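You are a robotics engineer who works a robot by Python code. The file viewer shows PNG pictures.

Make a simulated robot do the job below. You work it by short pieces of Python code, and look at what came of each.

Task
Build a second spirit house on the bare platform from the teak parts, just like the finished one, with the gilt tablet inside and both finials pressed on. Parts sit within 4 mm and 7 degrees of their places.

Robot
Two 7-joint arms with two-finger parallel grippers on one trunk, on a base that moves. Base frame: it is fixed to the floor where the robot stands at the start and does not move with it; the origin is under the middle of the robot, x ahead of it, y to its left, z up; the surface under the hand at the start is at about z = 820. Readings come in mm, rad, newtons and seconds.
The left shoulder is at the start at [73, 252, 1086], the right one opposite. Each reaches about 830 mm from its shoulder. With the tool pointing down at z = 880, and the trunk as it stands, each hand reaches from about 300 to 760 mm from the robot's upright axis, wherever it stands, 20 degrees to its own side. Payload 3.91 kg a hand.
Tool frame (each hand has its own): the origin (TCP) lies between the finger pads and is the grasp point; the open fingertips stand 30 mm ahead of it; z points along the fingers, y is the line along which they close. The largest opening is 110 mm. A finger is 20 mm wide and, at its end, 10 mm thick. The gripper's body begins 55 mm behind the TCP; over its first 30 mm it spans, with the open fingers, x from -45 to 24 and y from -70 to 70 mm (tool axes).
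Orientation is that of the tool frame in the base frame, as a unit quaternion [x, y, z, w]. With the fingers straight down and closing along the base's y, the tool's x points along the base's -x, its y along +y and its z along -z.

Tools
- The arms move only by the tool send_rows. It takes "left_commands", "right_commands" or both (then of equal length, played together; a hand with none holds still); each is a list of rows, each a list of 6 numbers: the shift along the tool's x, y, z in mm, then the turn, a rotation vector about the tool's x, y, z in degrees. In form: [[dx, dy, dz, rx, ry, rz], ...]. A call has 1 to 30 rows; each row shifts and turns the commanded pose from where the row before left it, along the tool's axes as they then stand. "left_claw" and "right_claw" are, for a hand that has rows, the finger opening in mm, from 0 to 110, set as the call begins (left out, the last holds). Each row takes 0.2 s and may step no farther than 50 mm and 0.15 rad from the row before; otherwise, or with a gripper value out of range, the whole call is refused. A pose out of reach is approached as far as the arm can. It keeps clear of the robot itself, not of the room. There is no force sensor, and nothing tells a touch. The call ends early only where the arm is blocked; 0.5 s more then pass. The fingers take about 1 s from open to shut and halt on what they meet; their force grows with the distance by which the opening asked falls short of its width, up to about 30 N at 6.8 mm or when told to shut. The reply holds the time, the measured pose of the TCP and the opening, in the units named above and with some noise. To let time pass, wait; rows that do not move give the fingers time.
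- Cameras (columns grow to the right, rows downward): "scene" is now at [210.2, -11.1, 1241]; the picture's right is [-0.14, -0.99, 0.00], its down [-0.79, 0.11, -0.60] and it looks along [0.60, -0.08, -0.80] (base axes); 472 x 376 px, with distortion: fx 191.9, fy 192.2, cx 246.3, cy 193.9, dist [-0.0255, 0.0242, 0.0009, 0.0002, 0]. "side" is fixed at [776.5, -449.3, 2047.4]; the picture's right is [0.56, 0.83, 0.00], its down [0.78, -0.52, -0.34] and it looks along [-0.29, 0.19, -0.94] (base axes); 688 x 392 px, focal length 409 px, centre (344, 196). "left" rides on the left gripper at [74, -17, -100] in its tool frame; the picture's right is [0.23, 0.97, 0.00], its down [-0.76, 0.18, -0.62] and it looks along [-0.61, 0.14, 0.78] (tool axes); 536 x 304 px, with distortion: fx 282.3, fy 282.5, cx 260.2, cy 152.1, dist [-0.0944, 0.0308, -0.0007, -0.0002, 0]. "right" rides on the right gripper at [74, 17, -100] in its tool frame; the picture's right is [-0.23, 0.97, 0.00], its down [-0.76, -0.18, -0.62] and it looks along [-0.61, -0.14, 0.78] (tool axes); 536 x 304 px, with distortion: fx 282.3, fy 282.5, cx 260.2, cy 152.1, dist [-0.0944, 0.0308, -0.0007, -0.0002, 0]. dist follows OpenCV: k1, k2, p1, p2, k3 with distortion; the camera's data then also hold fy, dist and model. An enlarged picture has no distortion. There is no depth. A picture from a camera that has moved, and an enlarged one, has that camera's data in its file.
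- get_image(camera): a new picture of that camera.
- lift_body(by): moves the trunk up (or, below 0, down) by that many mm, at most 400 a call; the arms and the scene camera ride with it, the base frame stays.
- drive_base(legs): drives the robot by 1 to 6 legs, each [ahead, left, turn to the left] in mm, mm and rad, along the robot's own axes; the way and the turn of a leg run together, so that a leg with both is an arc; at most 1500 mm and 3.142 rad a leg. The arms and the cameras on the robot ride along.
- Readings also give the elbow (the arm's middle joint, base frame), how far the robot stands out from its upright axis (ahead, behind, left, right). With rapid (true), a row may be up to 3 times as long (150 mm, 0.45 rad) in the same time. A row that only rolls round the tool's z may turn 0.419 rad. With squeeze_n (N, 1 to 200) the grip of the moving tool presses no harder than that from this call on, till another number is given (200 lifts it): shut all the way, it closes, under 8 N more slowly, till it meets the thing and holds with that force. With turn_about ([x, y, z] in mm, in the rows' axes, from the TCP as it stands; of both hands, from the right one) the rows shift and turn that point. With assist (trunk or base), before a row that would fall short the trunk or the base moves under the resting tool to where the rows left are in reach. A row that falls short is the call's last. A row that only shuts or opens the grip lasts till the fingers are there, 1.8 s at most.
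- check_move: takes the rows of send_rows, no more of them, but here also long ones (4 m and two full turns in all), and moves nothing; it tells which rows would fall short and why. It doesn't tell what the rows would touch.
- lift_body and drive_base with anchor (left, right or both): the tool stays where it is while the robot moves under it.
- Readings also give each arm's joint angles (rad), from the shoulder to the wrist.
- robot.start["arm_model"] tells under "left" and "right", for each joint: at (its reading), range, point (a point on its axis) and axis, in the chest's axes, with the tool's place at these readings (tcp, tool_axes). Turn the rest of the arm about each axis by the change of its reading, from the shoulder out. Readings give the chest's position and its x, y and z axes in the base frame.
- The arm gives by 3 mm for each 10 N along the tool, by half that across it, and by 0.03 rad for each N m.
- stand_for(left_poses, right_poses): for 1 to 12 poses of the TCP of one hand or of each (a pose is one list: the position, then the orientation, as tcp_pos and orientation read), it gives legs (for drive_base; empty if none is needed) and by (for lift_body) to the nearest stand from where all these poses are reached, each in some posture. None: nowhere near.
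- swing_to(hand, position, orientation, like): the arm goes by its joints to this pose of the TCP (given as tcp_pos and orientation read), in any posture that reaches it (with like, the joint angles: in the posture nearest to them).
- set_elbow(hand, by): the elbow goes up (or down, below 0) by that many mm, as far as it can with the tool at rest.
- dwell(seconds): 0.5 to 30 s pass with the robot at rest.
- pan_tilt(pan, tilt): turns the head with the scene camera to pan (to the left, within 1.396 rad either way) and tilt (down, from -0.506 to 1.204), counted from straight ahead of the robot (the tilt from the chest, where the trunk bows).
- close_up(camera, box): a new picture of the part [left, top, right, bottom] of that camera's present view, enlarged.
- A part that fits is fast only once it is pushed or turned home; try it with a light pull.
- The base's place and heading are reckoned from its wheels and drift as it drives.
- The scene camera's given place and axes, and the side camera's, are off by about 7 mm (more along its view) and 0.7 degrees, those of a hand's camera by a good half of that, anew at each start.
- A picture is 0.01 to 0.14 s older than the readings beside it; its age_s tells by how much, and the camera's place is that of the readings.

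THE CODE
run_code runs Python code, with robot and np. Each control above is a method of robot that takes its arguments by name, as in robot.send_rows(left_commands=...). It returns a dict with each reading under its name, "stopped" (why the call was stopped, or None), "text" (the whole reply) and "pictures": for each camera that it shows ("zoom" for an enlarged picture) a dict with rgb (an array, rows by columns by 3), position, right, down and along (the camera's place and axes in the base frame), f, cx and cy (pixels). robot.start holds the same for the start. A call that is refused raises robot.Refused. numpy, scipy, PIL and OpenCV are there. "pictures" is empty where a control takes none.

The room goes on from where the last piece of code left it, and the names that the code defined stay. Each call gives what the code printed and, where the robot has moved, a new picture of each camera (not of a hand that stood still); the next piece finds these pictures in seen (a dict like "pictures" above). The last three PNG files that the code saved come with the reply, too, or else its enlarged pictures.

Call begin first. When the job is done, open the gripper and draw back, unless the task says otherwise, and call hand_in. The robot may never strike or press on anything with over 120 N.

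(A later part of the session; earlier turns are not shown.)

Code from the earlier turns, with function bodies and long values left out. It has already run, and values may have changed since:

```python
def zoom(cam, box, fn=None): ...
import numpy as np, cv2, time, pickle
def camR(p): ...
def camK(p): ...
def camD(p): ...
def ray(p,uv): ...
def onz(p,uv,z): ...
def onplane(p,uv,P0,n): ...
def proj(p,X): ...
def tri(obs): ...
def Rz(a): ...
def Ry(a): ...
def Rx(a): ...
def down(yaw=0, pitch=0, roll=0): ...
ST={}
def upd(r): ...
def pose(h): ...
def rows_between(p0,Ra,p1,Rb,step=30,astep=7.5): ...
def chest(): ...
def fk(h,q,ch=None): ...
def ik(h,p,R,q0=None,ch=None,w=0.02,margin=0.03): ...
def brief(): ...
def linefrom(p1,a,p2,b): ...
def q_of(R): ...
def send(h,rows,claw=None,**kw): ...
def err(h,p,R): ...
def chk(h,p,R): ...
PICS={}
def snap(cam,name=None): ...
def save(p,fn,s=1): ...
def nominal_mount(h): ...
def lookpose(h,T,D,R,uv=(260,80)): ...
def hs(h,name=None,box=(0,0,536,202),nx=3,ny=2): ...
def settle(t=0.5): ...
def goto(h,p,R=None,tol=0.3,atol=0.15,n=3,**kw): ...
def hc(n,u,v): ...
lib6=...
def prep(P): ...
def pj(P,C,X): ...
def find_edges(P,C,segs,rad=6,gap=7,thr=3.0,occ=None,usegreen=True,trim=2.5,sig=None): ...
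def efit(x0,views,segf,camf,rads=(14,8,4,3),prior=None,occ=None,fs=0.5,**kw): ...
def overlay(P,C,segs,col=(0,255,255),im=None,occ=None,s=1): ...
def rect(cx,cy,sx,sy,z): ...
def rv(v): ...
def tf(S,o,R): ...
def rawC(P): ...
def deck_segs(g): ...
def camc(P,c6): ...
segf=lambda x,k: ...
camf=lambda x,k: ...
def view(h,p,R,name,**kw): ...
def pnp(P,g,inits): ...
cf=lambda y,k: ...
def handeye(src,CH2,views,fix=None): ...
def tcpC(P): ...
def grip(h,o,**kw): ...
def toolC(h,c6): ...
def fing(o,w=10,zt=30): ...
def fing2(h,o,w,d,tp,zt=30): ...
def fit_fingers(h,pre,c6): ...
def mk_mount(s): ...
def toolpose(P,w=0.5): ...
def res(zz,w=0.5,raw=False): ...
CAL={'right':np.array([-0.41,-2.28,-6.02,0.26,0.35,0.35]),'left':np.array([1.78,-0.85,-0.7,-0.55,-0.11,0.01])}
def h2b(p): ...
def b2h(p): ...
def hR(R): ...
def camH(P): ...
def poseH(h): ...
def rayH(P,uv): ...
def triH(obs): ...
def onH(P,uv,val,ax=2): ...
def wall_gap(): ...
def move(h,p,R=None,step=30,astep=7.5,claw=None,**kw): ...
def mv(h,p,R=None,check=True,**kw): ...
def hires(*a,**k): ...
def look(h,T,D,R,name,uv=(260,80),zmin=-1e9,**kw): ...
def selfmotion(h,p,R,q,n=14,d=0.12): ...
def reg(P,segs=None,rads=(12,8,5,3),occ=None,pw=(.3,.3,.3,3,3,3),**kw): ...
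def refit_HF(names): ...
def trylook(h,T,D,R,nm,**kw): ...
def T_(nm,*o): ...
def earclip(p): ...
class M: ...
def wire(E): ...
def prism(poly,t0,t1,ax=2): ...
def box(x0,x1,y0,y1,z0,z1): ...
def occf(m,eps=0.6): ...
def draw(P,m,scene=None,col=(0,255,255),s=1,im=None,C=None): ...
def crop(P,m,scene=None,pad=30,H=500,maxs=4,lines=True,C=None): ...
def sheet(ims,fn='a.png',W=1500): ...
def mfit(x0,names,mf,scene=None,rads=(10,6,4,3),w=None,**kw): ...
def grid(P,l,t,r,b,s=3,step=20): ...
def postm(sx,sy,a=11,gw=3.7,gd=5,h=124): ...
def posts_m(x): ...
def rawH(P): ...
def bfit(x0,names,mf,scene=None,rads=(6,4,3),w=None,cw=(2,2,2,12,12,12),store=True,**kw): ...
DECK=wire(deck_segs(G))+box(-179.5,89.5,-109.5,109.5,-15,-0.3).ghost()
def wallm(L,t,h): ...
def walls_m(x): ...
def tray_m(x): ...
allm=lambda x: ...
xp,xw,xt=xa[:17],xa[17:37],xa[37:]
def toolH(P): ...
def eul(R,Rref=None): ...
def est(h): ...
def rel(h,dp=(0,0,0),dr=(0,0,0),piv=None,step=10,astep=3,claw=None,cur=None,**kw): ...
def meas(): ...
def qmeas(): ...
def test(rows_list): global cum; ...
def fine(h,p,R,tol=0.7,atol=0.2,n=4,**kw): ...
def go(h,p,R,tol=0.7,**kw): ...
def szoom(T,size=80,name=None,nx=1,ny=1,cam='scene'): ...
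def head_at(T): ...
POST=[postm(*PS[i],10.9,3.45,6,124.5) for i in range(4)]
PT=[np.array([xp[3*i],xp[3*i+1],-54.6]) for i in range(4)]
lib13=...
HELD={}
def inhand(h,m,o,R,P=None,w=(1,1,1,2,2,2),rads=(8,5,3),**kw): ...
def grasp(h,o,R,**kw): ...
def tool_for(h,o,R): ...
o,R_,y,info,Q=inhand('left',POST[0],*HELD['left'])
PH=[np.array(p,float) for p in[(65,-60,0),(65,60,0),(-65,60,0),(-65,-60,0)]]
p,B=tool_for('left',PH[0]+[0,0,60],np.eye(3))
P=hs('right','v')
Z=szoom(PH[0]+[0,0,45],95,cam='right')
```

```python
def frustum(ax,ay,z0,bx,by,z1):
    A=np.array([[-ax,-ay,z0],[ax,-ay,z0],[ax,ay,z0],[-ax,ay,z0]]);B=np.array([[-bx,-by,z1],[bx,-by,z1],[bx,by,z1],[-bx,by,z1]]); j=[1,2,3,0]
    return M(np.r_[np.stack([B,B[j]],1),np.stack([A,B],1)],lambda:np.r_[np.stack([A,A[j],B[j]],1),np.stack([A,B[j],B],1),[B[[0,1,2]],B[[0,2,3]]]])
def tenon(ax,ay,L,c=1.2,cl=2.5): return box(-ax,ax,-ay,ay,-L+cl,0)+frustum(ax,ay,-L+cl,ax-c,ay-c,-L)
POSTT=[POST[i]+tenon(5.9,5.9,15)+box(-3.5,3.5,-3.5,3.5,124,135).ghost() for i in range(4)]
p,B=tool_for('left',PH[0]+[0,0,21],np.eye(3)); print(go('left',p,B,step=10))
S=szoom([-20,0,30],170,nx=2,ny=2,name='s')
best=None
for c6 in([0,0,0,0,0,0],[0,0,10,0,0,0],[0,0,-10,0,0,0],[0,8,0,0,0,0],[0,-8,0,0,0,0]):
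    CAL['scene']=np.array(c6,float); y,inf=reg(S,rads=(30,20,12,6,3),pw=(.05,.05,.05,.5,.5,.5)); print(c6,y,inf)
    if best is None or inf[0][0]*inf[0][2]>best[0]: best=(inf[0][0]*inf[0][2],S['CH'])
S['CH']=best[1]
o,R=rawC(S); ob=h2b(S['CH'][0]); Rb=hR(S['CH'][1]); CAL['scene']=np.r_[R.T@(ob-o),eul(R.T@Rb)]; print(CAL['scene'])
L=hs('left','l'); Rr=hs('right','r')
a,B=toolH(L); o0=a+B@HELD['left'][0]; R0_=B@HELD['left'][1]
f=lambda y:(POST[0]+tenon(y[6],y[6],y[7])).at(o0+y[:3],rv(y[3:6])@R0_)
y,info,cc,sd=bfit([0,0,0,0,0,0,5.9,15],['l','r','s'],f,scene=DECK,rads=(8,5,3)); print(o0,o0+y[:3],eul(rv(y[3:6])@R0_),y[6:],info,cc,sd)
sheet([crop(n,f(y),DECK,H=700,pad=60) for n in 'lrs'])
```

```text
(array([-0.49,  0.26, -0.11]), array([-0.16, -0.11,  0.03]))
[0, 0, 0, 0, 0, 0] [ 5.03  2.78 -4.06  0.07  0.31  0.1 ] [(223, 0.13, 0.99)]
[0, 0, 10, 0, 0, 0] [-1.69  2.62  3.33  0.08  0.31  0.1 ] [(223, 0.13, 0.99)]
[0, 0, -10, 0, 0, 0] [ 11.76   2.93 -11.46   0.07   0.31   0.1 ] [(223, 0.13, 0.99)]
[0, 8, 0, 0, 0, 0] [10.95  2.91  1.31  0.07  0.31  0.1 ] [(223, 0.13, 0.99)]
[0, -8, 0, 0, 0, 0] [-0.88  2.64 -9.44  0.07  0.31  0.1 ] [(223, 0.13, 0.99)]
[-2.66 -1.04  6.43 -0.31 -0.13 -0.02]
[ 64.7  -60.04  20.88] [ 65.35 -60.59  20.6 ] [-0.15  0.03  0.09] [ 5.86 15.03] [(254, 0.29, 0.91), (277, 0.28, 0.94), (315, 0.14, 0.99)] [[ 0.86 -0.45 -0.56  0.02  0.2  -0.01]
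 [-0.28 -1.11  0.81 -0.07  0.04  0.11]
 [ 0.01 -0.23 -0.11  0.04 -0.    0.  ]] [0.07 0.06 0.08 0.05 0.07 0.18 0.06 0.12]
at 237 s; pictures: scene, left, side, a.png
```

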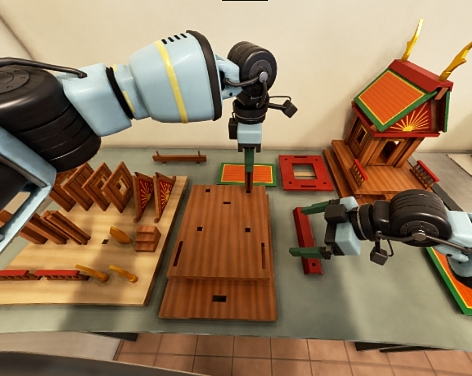

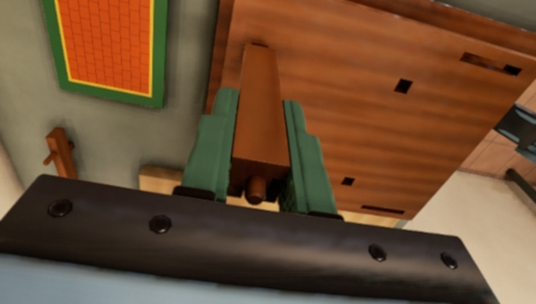

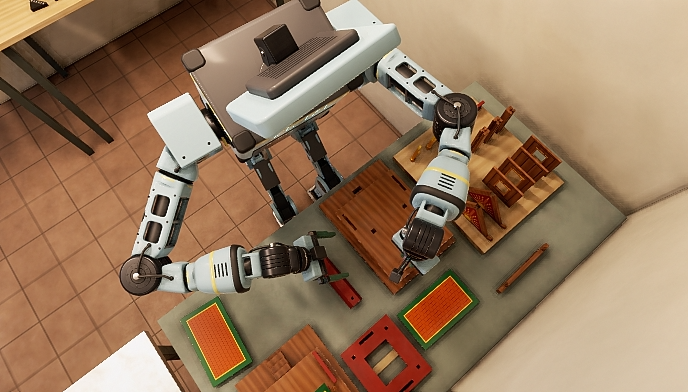

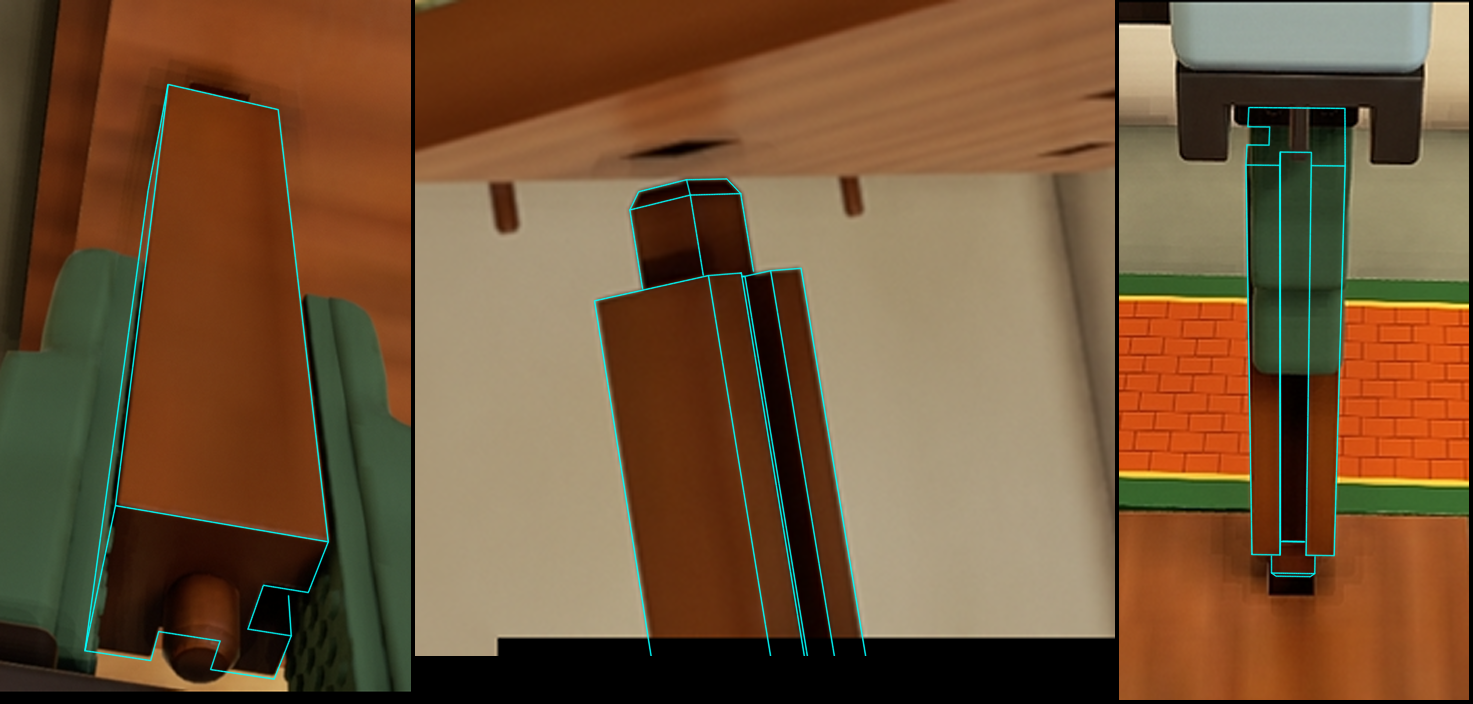

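```python
lib14=r'''
SC={'T':[-20,0,40],'size':170}
def shots(cams):
    for c in cams:
        if c=='l': hs('left','l')
        elif c=='r': hs('right','r')
        elif c=='s': szoom(SC['T'],SC['size'],nx=2,ny=2,name='s')
def locate(h,m,scene,cams='lrs',rads=(8,5,3),new=True,fn='a.png',upd_held=True,guess=None,w=None,**kw):
    if new: shots(cams)
    if guess is None:
        a,B=toolH(PICS[h[0]]) if h[0] in cams else est(h)
        o0=a+B@HELD[h][0]; R0_=B@HELD[h][1]
    else: o0,R0_=np.array(guess[0],float),guess[1]
    f=lambda y:m.at(o0+y[:3],rv(y[3:6])@R0_)
    y,info,cc,sd=bfit(np.zeros(6),list(cams),f,scene=scene,rads=rads,w=w if w is not None else[.3,.3,.3,.5,.5,.5],**kw)
    o,R=o0+y[:3],rv(y[3:6])@R0_
    if h is not None and h[0] in cams and upd_held:
        a,B=toolH(PICS[h[0]]); oi,Ri=B.T@(o-a),B.T@R
        print('   in-hand change',oi-HELD[h][0],eul(Ri,HELD[h][1])); HELD[h]=(oi,Ri)
    print('   part',o,'rot',eul(R),'sd',sd.max().round(2),info)
    if fn: sheet([crop(n,f(y),scene,H=600,pad=50) for n in cams],fn)
    return o,R
def nudge(h,cur,o,R,**kw):
    """move the held part from its measured pose cur to o,R"""
    return rel(h,np.array(o,float)-cur[0],eul(R,cur[1]),piv=cur[0],**kw)
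'''
open('lib14.py','w').write(lib14); exec(lib14)
POSTT=[POST[i]+tenon(5.9,5.9,15)+box(-3.5,3.5,-3.5,3.5,124,135).ghost() for i in range(4)]
I3=np.eye(3)
cur=(o0+y[:3],rv(y[3:6])@R0_)
nudge('left',cur,PH[0]+[0,0,17],I3,step=2); rel('left',(0,0,-6),step=1.5)
cur=locate('left',POSTT[0],DECK)
```

```text
in-hand change [-0. -0. -0.] [ 0. -0.  0.]
   part [ 65.78 -59.36  11.4 ] rot [ 0.28 -0.08  0.04] sd 0.38 [(242, 0.78, 0.69), (268, 0.8, 0.58), (282, 0.25, 0.9)]
at 239 s; pictures: scene, left, side, a.png
```

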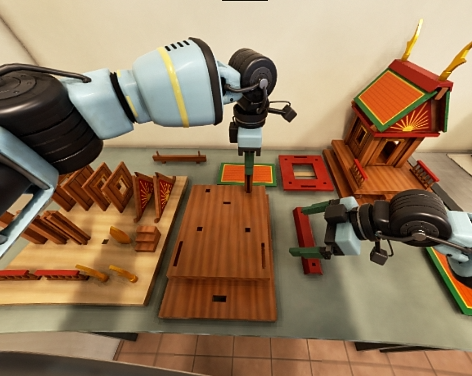

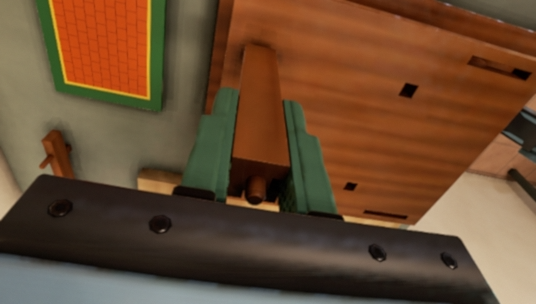

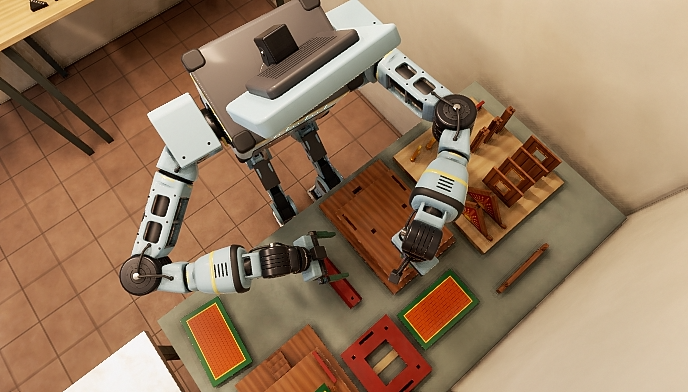

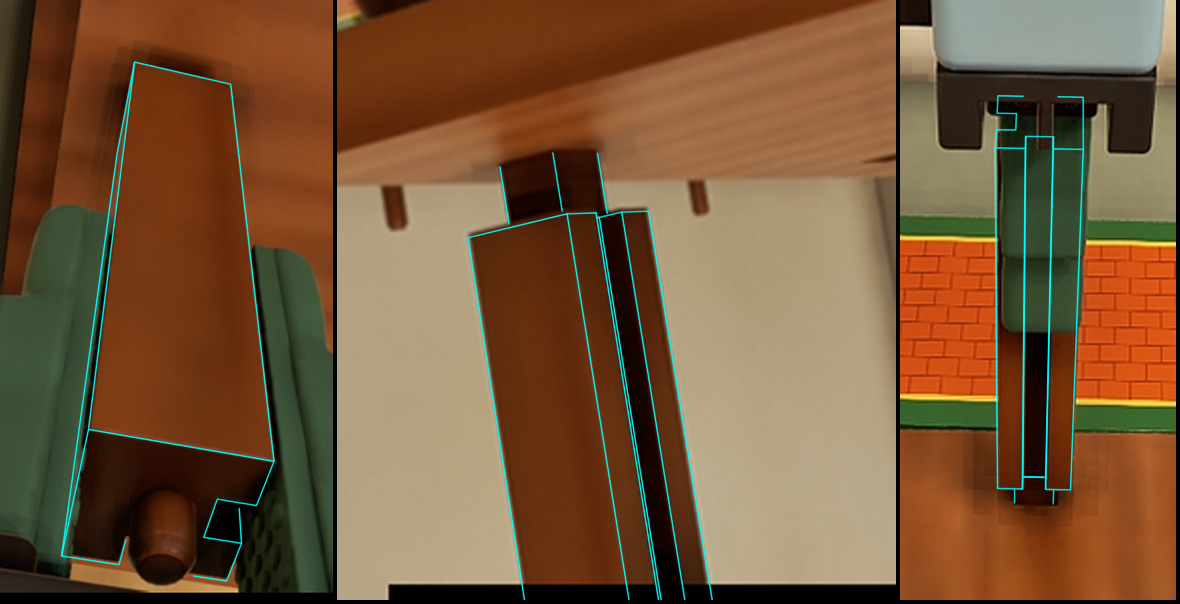

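```python
lib6=lib6.replace("s=least_squares(res,x,loss='cauchy',f_scale=max(fs,rad/6),x_scale=1.0,max_nfev=40); x=s.x","xs=x.copy(); s=least_squares(lambda d:res(xs+d),np.zeros(len(x)),loss='cauchy',f_scale=max(fs,rad/6),max_nfev=25,ftol=1e-5,xtol=1e-5); x=xs+s.x")
open('lib6.py','w').write(lib6); exec(lib6)
cur=locate('left',POSTT[0],DECK,new=False)
```

```text
in-hand change [ 0.06 -0.15 -0.01] [0.07 0.06 0.04]
   part [ 65.53 -59.92  11.12] rot [ 0.29 -0.11 -0.07] sd 0.14 [(244, 0.25, 0.91), (271, 0.28, 0.95), (278, 0.1, 0.98)]
at 239 s; pictures: a.png
```

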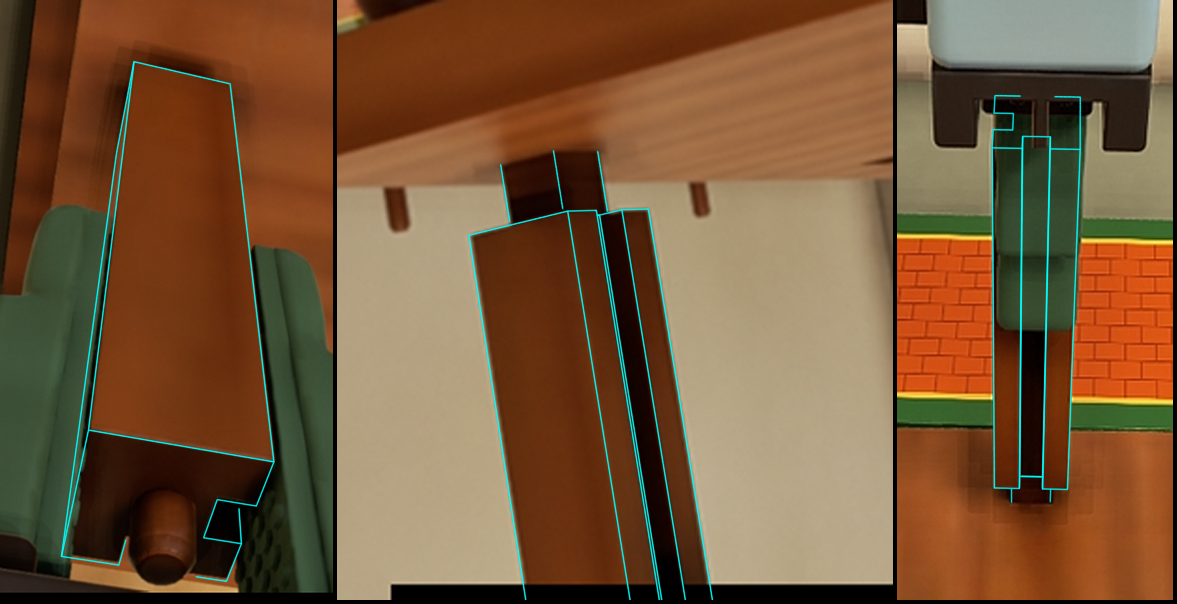

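```python
nudge('left',cur,PH[0]+[0,0,-1.0],I3,step=2)
cur=locate('left',POSTT[0],DECK,cams='lr')
if cur[0][2]<0.8:
    grip('left',45); rel('left',(0,0,85),step=15)
    cur=locate(None,POSTT[0],DECK,cams='rs',guess=(PH[0],I3),fn='b.png')
```

```text
in-hand change [ 0.2   0.04 -0.16] [-0.04  0.03  0.01]
   part [ 65.27 -60.11   0.26] rot [-0.02  0.09 -0.14] sd 0.13 [(230, 0.2, 0.87), (270, 0.32, 0.94)]
   part [ 65.29 -59.74   0.22] rot [ 0.01 -0.03  0.04] sd 0.31 [(268, 0.33, 0.96), (362, 0.13, 0.99)]
at 243 s; pictures: scene, left, side, a.png, b.png
```

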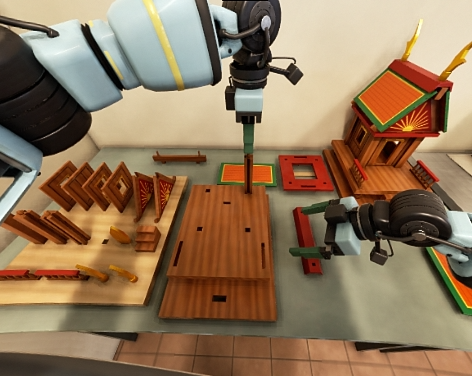

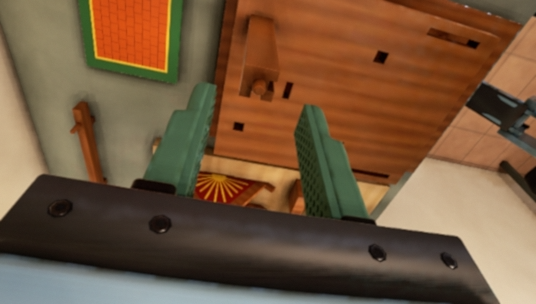

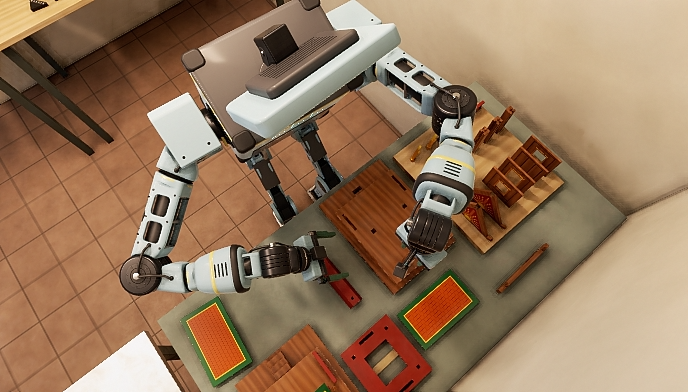

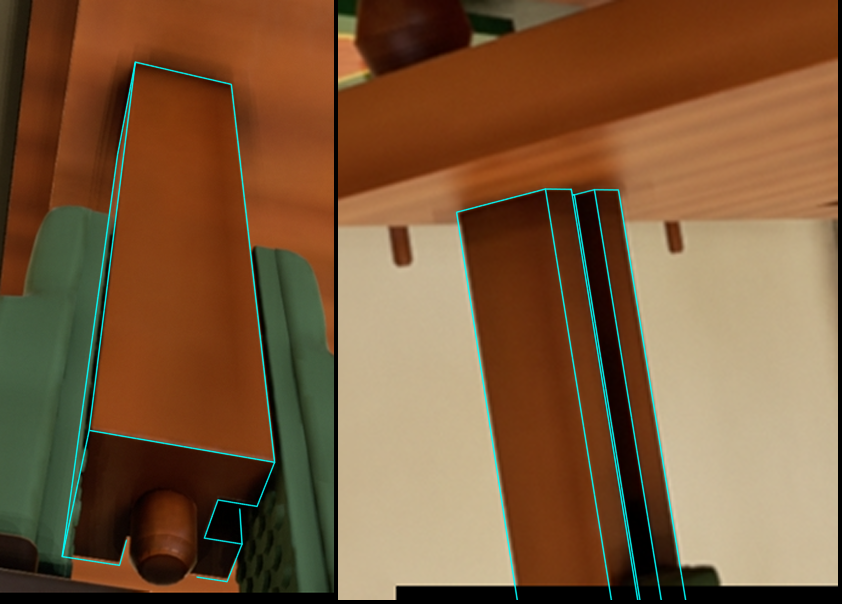

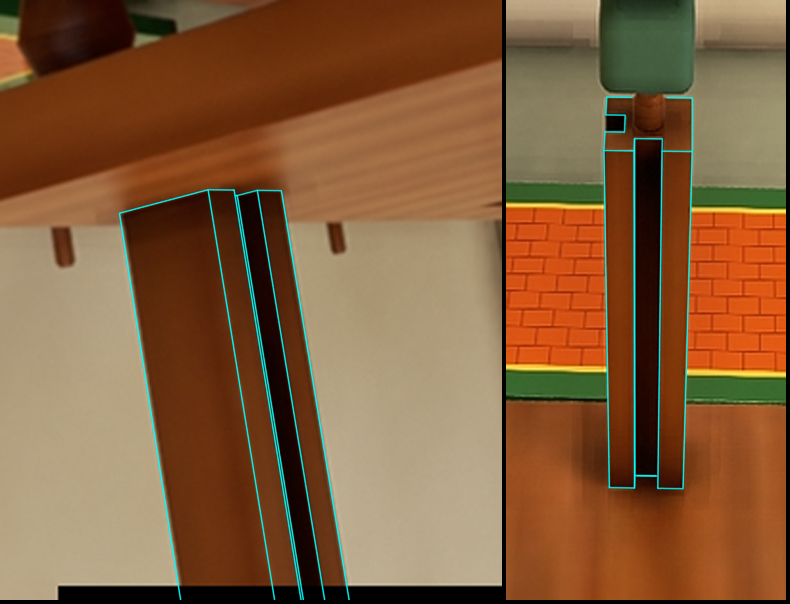

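```python
lib15=r'''
def pick(h,m,o,R,tcp,Rt,opening,above=85,lift=(24,),fit=True):
    tcp=np.array(tcp,float)
    go(h,tcp+[0,0,above],Rt,claw=opening,tol=1.0)
    print('at grasp',go(h,tcp,Rt,step=15))
    grasp(h,o,R)
    rel(h,(0,0,lift[0]),step=4)
    for l in lift[1:]: rel(h,(0,0,l),step=20)
    if fit:
        oi,Ri,y,info,Q=inhand(h,m,*HELD[h]); print('in hand fit',y,info); save(draw(Q,m.at(oi,Ri)),'c.png')
        if np.linalg.norm(y[:3])>3 or np.linalg.norm(y[3:])>2 or info[0][2]<0.5: raise RuntimeError('odd grasp')
        HELD[h]=(oi,Ri)
def hover(h,m,scene,o,R,z,cams='lrs',tol=0.6,n=3,**kw):
    o=np.array(o,float); p,B=tool_for(h,o+[0,0,z],R); go(h,p,B,step=15,tol=1.0)
    for i in range(n):
        cur=locate(h,m,scene,cams,**kw); e=cur[0]-o
        if np.linalg.norm(e[:2])<tol and np.linalg.norm(eul(R,cur[1]))<0.5: break
        if np.linalg.norm(e[:2])>4: raise RuntimeError('hover far off')
        if i<n-1: nudge(h,cur,o+[0,0,z],R)
    return cur
def insert(h,m,scene,o,R,L,cams='lrs',press=1.0,**kw):
    o=np.array(o,float)
    cur=hover(h,m,scene,o,R,L+4,cams,**kw)
    nudge(h,cur,o+[0,0,L+1],R,step=2); rel(h,(0,0,-5.5),step=1.5)
    cur=locate(h,m,scene,cams,**kw)
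    if cur[0][2]-o[2]>L-3.0: rel(h,(0,0,7),step=3); raise RuntimeError('did not enter')
    nudge(h,cur,o+[0,0,-press],R,step=2)
    cur=locate(h,m,scene,cams,**kw)
    if cur[0][2]-o[2]>1.0: raise RuntimeError('not home')
    return cur
'''
open('lib15.py','w').write(lib15); exec(lib15)
BUILT=DECK+POSTT[0].at(cur[0],cur[1])
def do_post(i):
    global BUILT
    R=down(89.5); a,_=poseH('left')
    mv('left',[a[0],a[1],230],R); mv('left',[-50,max(PT[i][1]-60,250),200],R)
    pick('left',POST[i],PT[i],Rz(-0.5),PT[i]+[0,0,102],R,50,lift=(24,160))
    p,B=tool_for('left',PH[i]+[0,0,165],I3)
    mv('left',[-50,200,p[2]],B); mv('left',p,B)
    cur=insert('left',POSTT[i],BUILT,PH[i],I3,15)
    grip('left',45); rel('left',(0,0,90),step=15)
    cur=locate(None,POSTT[i],BUILT,cams='rs',guess=(PH[i],I3),fn='b.png')
    BUILT=BUILT+POSTT[i].at(*cur)
do_post(1)
```

```text
at grasp (array([-0.15,  0.  ,  0.49]), array([-0.01, -0.08, -0.14]))
opening 21.5 in hand [ -0.01   0.   102.49]
in hand fit [-0.71 -0.09  1.11  0.16  0.18  0.68] [(169, 0.31, 0.87)]
   in-hand change [ 0.4   0.01 -0.87] [-0.05 -0.11 -0.11]
   part [64.85 59.7  18.23] rot [0.23 0.32 0.09] sd 0.1 [(293, 0.28, 0.87), (395, 0.31, 0.96), (492, 0.11, 0.95)]
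   in-hand change [-0.14  0.04  0.22] [ 0.01  0.03 -0.03]
   part [64.94 60.2  10.32] rot [-0.07 -0.25  0.32] sd 0.13 [(295, 0.3, 0.87), (388, 0.3, 0.96), (480, 0.11, 0.95)]
   in-hand change [-0.02  0.03  0.29] [-0.01  0.1   0.08]
   part [64.9  59.57  0.18] rot [ 0.19 -0.24 -0.3 ] sd 0.11 [(296, 0.31, 0.9), (391, 0.3, 0.97), (473, 0.13, 0.96)]
   part [64.94 59.72  0.21] rot [ 0.02  0.01 -0.08] sd 0.17 [(401, 0.29, 0.98), (562, 0.13, 0.94)]
at 276 s; pictures: scene, left, side, c.png, a.png, b.png
```

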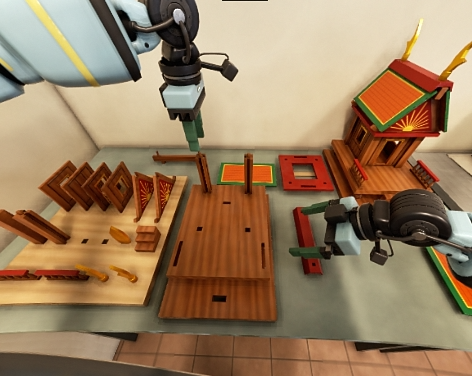

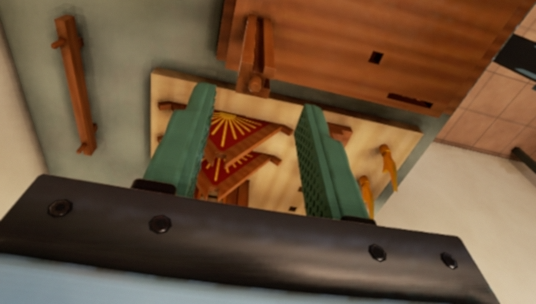

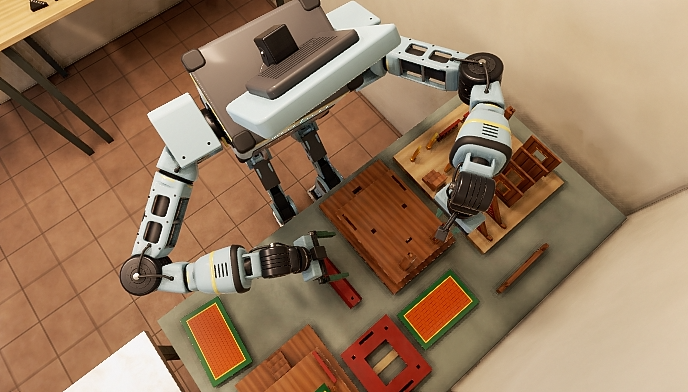

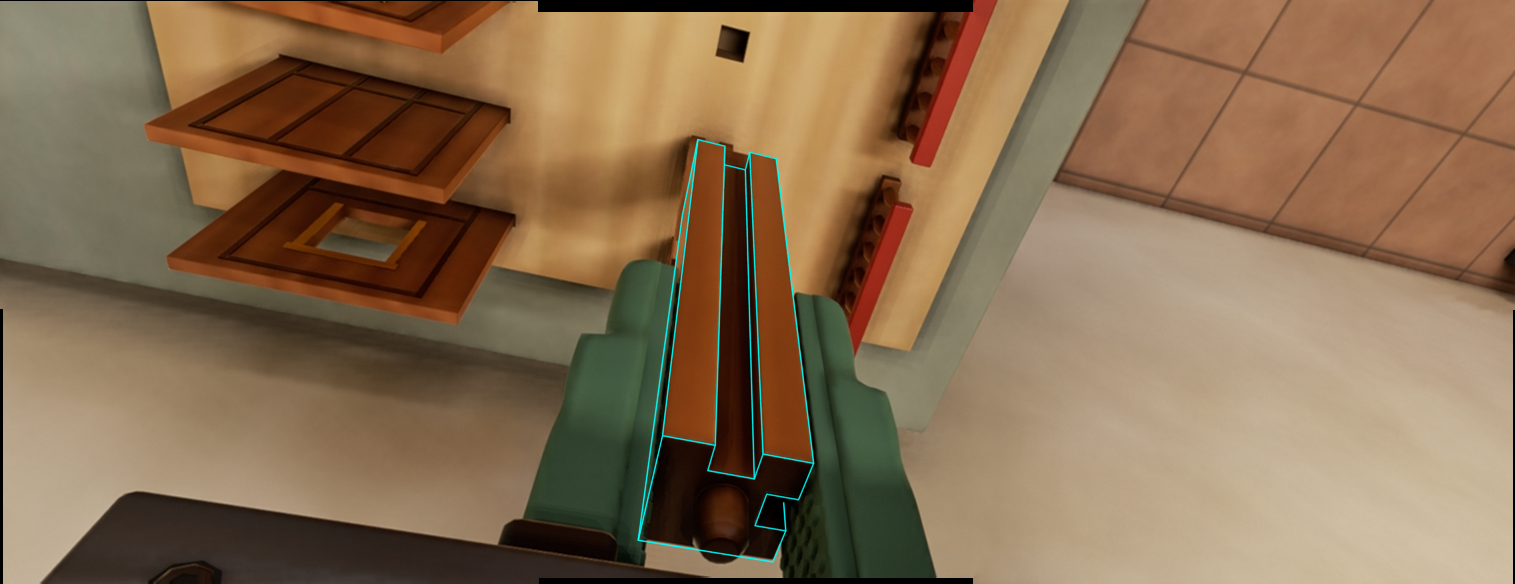

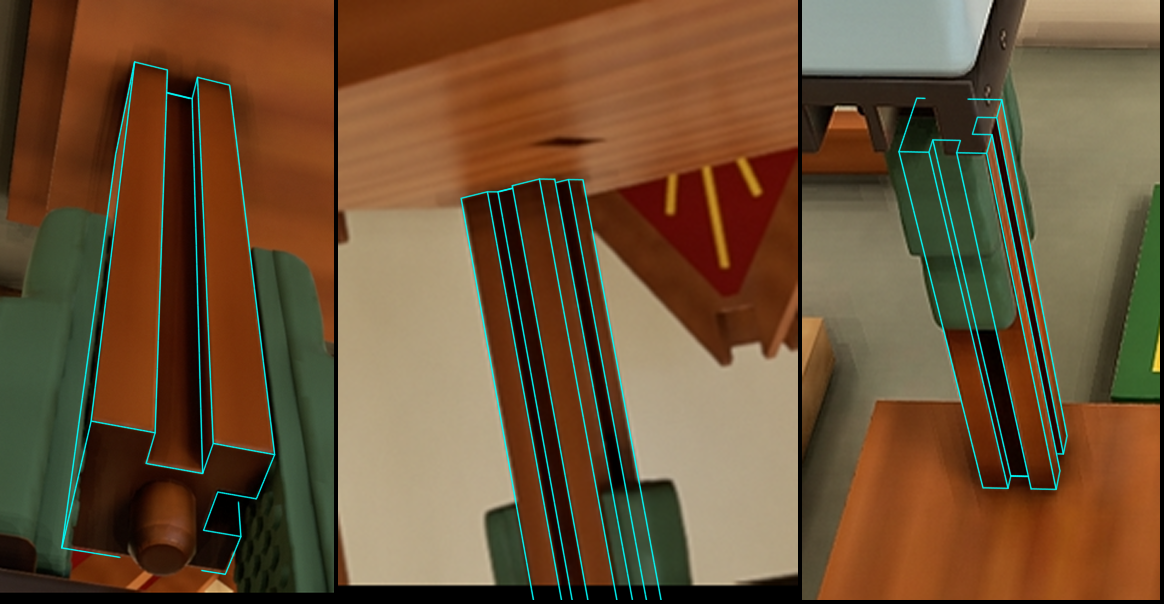

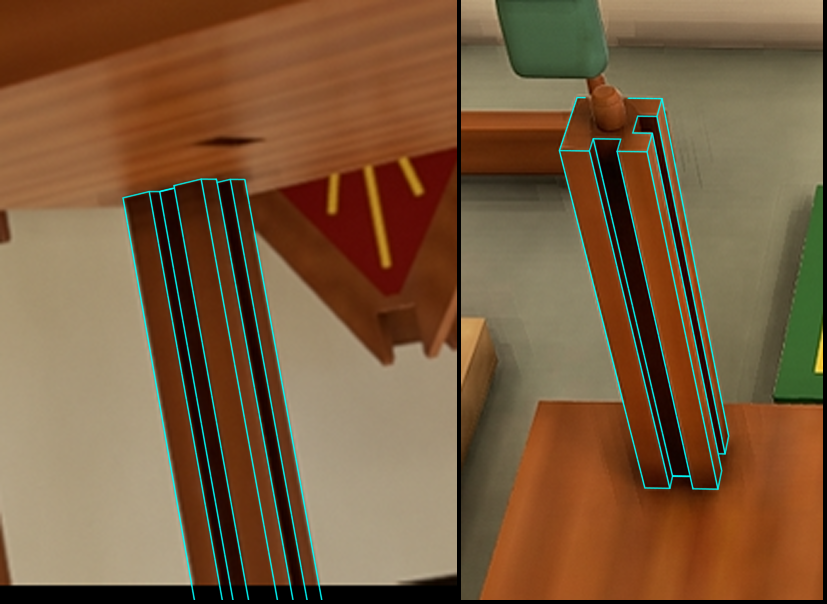

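```python
mv('left',[0,150,230],down(60,0))
for nm,T,D,R in [('u0',[-85,240,-25],260,down(0,10)),('u1',[-150,255,-25],260,down(90,0)),('u2',[-170,290,-25],270,down(180,5)),('u3',[-80,240,-25],260,down(180,5))]:
    if nm=='u2': mv('left',[-110,230,160],down(135,0))
    trylook('left',T,D,R,nm,zmin=85,uv=(260,70))
have=[n for n in('u0','u1','u2','u3') if n in PICS]
sheet([PICS[n]['rgb'] for n in have[:2]],'a.png'); sheet([PICS[n]['rgb'] for n in have[2:]],'b.png')
```

```text
u0 [-131.15  234.37  108.88] 51
u1 [-145.71  232.35  116.68] 54
u2 [-129.5   296.49  123.48] 44
u3 [-45.1  243.27 110.58] 88
at 300 s; pictures: scene, left, side, a.png, b.png
```

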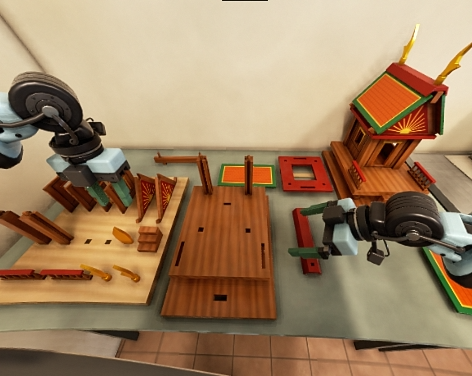

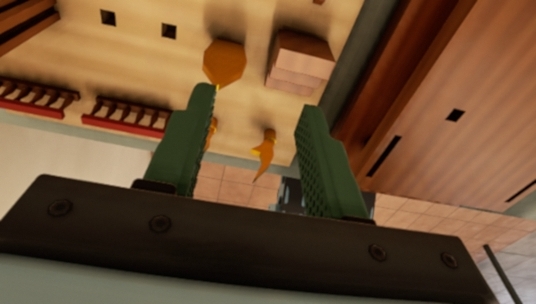

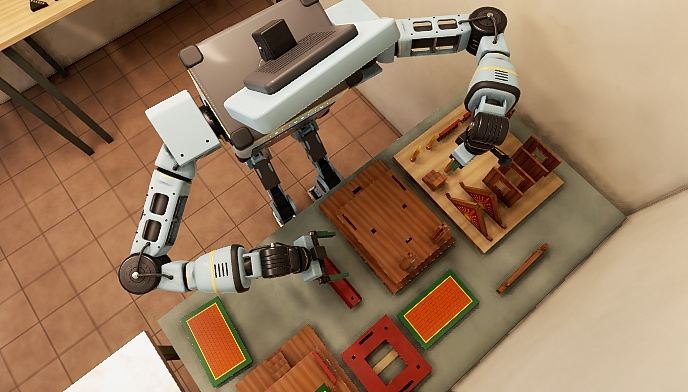

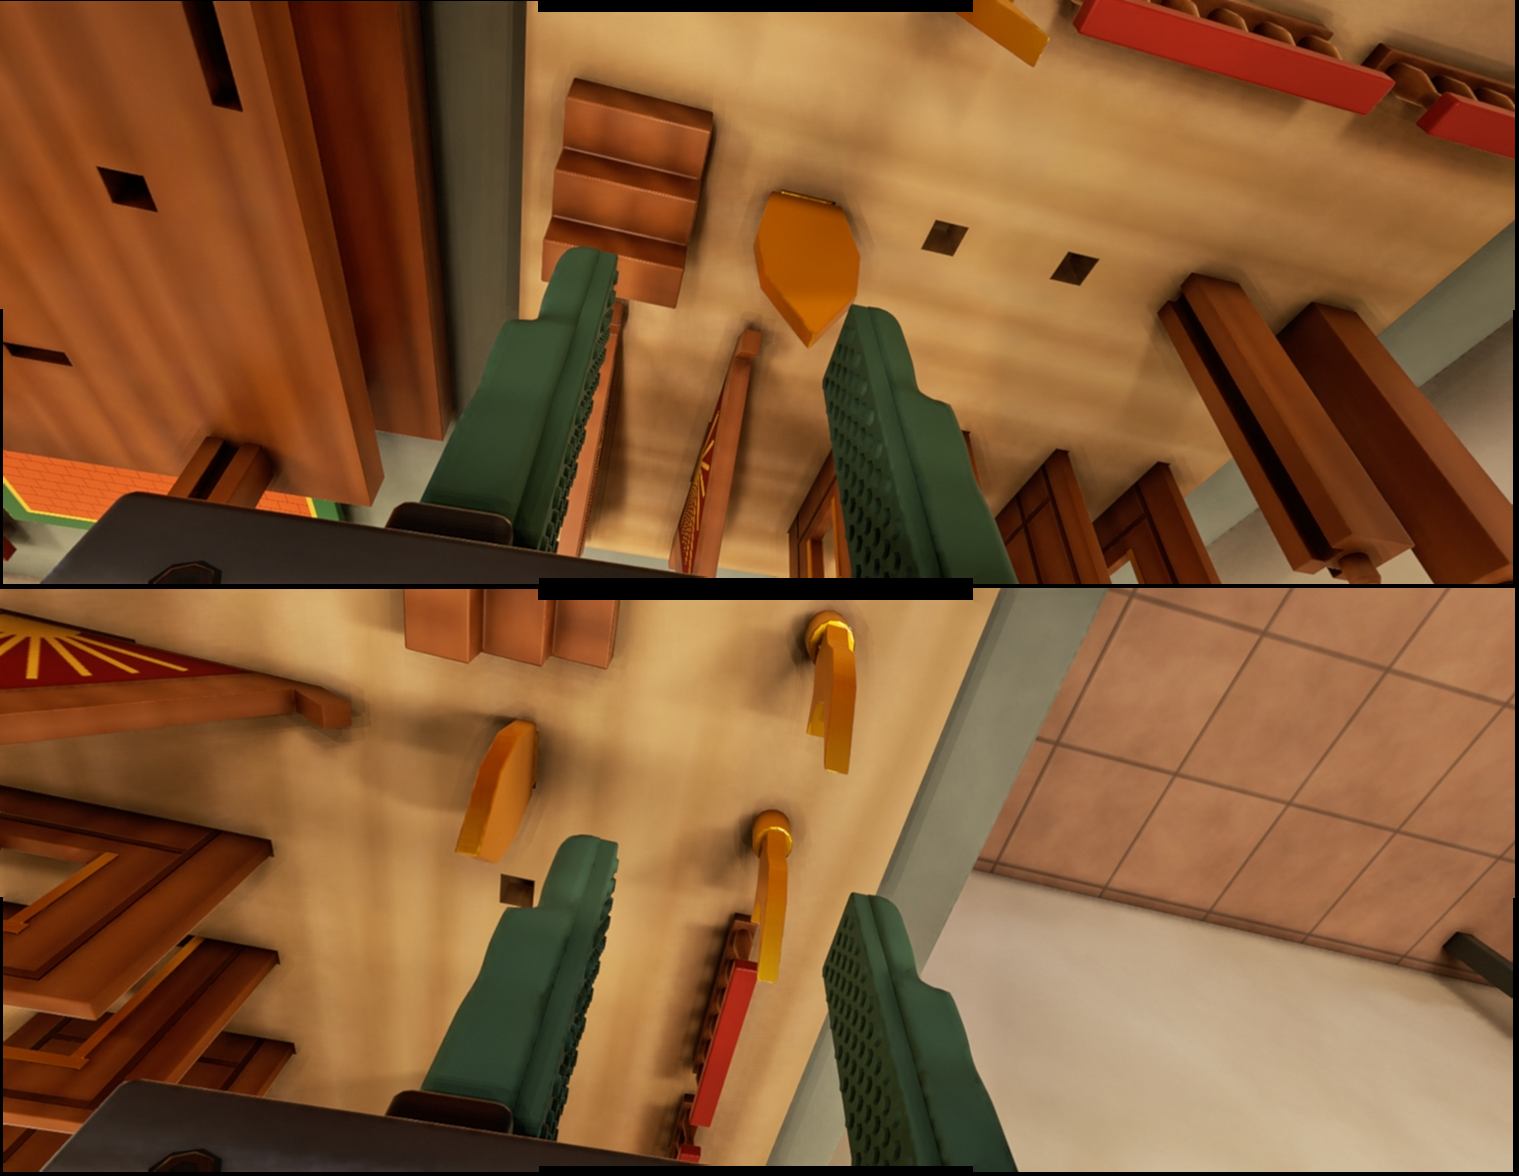

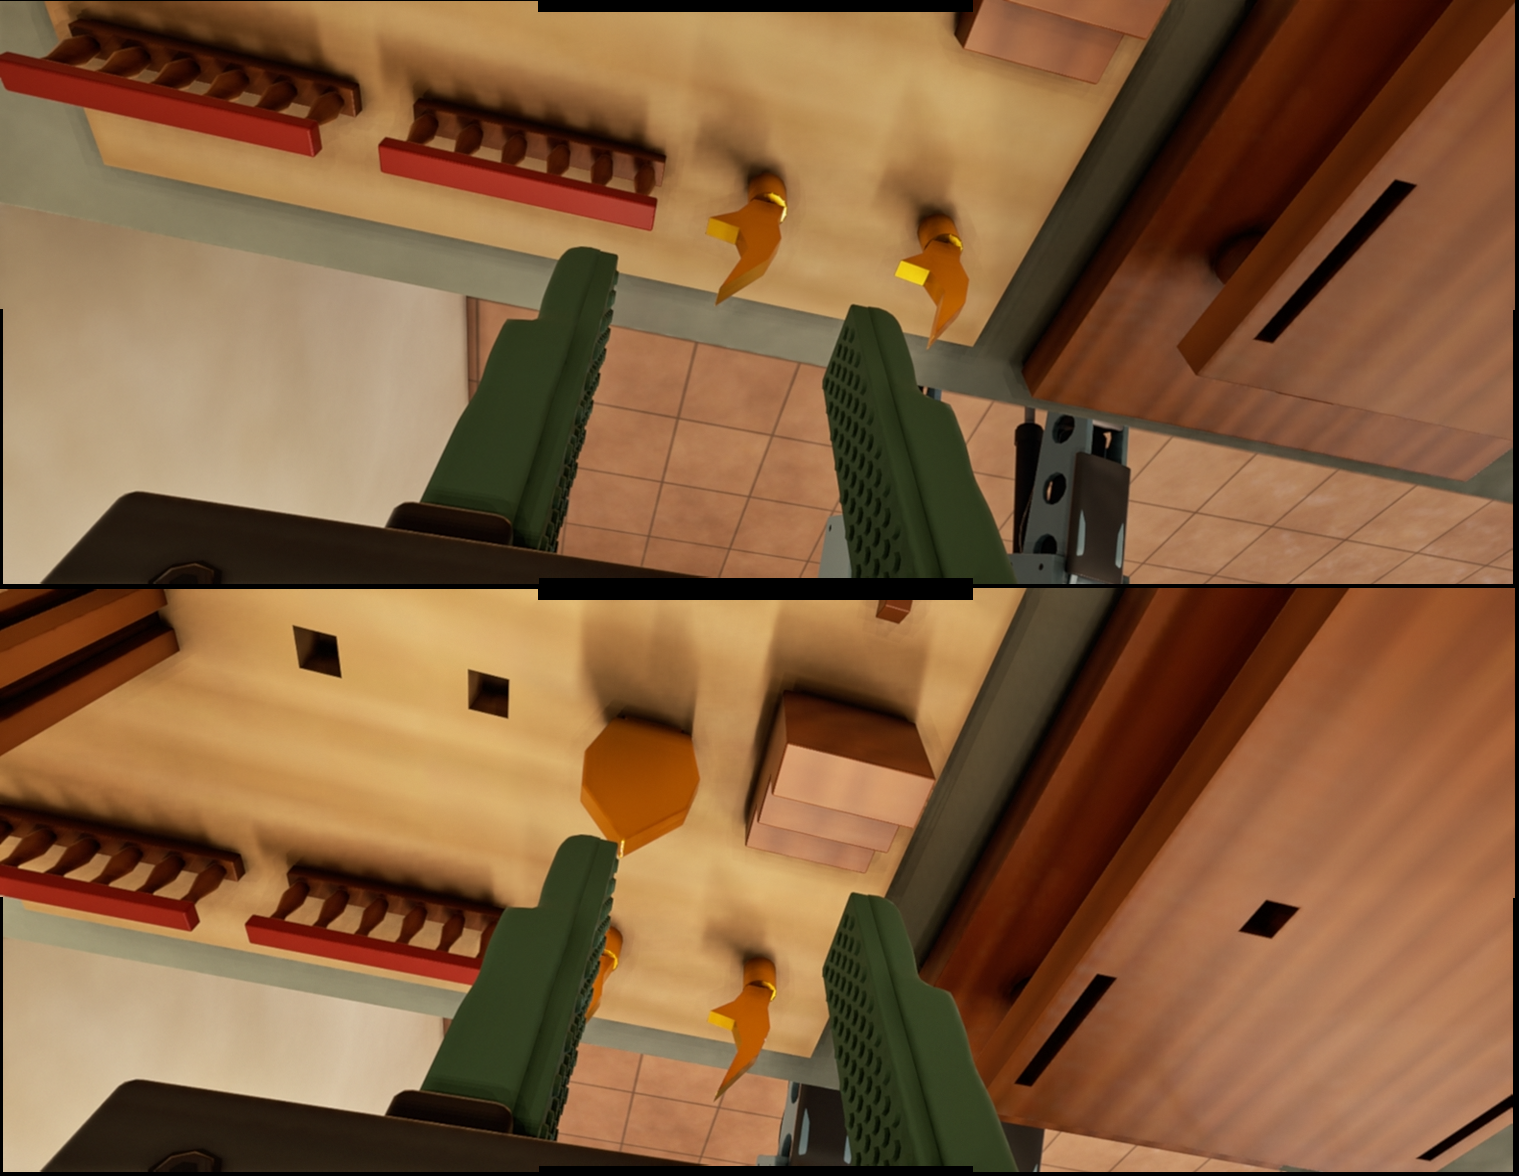

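```python
lib16=r'''
def ortho(P,o,u,v,ur,vr,s=5,tick=10):
    P=PICS[P] if isinstance(P,str) else P; o,u,v=[np.array(t,float) for t in(o,u,v)]
    U,V=np.meshgrid(np.arange(ur[0],ur[1],1/s),np.arange(vr[1],vr[0],-1/s))
    q=pj(P,camH(P),o+U.reshape(-1,1)*u+V.reshape(-1,1)*v).reshape(*U.shape,2).astype(np.float32)
    im=cv2.remap(P['rgb'],q[...,0],q[...,1],cv2.INTER_CUBIC); im=(255*(im/255.)**0.8).astype(np.uint8); g=im.copy()
    for a in range(int(np.ceil(ur[0]/tick))*tick,int(ur[1]),tick):
        X=int(round((a-ur[0])*s)); cv2.line(g,(X,0),(X,im.shape[0]),(0,255,255),1); cv2.putText(im,str(a),(X+2,10),0,0.33,(255,255,255),1); cv2.putText(g,str(a),(X+2,10),0,0.33,(255,255,255),1)
    for a in range(int(np.ceil(vr[0]/tick))*tick,int(vr[1]),tick):
        Y=int(round((vr[1]-a)*s)); cv2.line(g,(0,Y),(im.shape[1],Y),(0,255,255),1); cv2.putText(im,str(a),(2,Y-2),0,0.33,(255,255,255),1); cv2.putText(g,str(a),(2,Y-2),0,0.33,(255,255,255),1)
    return cv2.addWeighted(im,0.7,g,0.3,0)
'''
open('lib16.py','w').write(lib16); exec(lib16)
TY=-0.5; TZ=-54.7
holes=wire(np.concatenate([tf(rect(0,0,12.6,12.6,0),[PT[i][0],PT[i][1],TZ],Rz(TY)) for i in(0,1)]))
TRAYS=tray_m(xt)+holes+walls_m(xw)+POST[2].at(PT[2],Rz(TY))+POST[3].at(PT[3],Rz(TY))+BUILT
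for n in('u0','u1','u2','u3'): print(n,reg(PICS[n],TRAYS.E,rads=(6,4,3),occ=occf(TRAYS),pw=(1,1,1,8,8,8)))
ex,ey,ez=np.eye(3)
sheet([ortho('u0',[-81,269,TZ],ey,ez,(-35,35),(-10,90)),ortho('u3',[-74,269,TZ],ey,ez,(-35,35),(-10,90)),ortho('u2',[-174,276,TZ],ey,ez,(-30,40),(-10,90)),ortho('u3',[-174,206,TZ],ey,ez,(-30,40),(-10,90)),
 ortho('t5',[77,260,TZ],ex,ez,(-110,110),(-10,120),s=4),ortho('t4',[-77,229,TZ],ex,ez,(-45,45),(-10,60),s=6),ortho('u3',[-172,359,TZ],ey,ez,(-50,50),(-10,50),s=6)])
```

```text
u0 (array([-0.  , -0.29,  0.18,  0.06, -0.02, -0.08]), [(571, 0.27, 0.95)])
u1 (array([-0.12,  0.22,  0.3 , -0.04,  0.01, -0.05]), [(184, 0.32, 0.71)])
u2 (array([-0.09, -0.25, -0.74, -0.08,  0.04, -0.02]), [(133, 0.1, 0.87)])
u3 (array([-0.23, -0.26, -0.77,  0.08,  0.06, -0.11]), [(305, 0.27, 0.85)])
at 300 s; pictures: a.png
```

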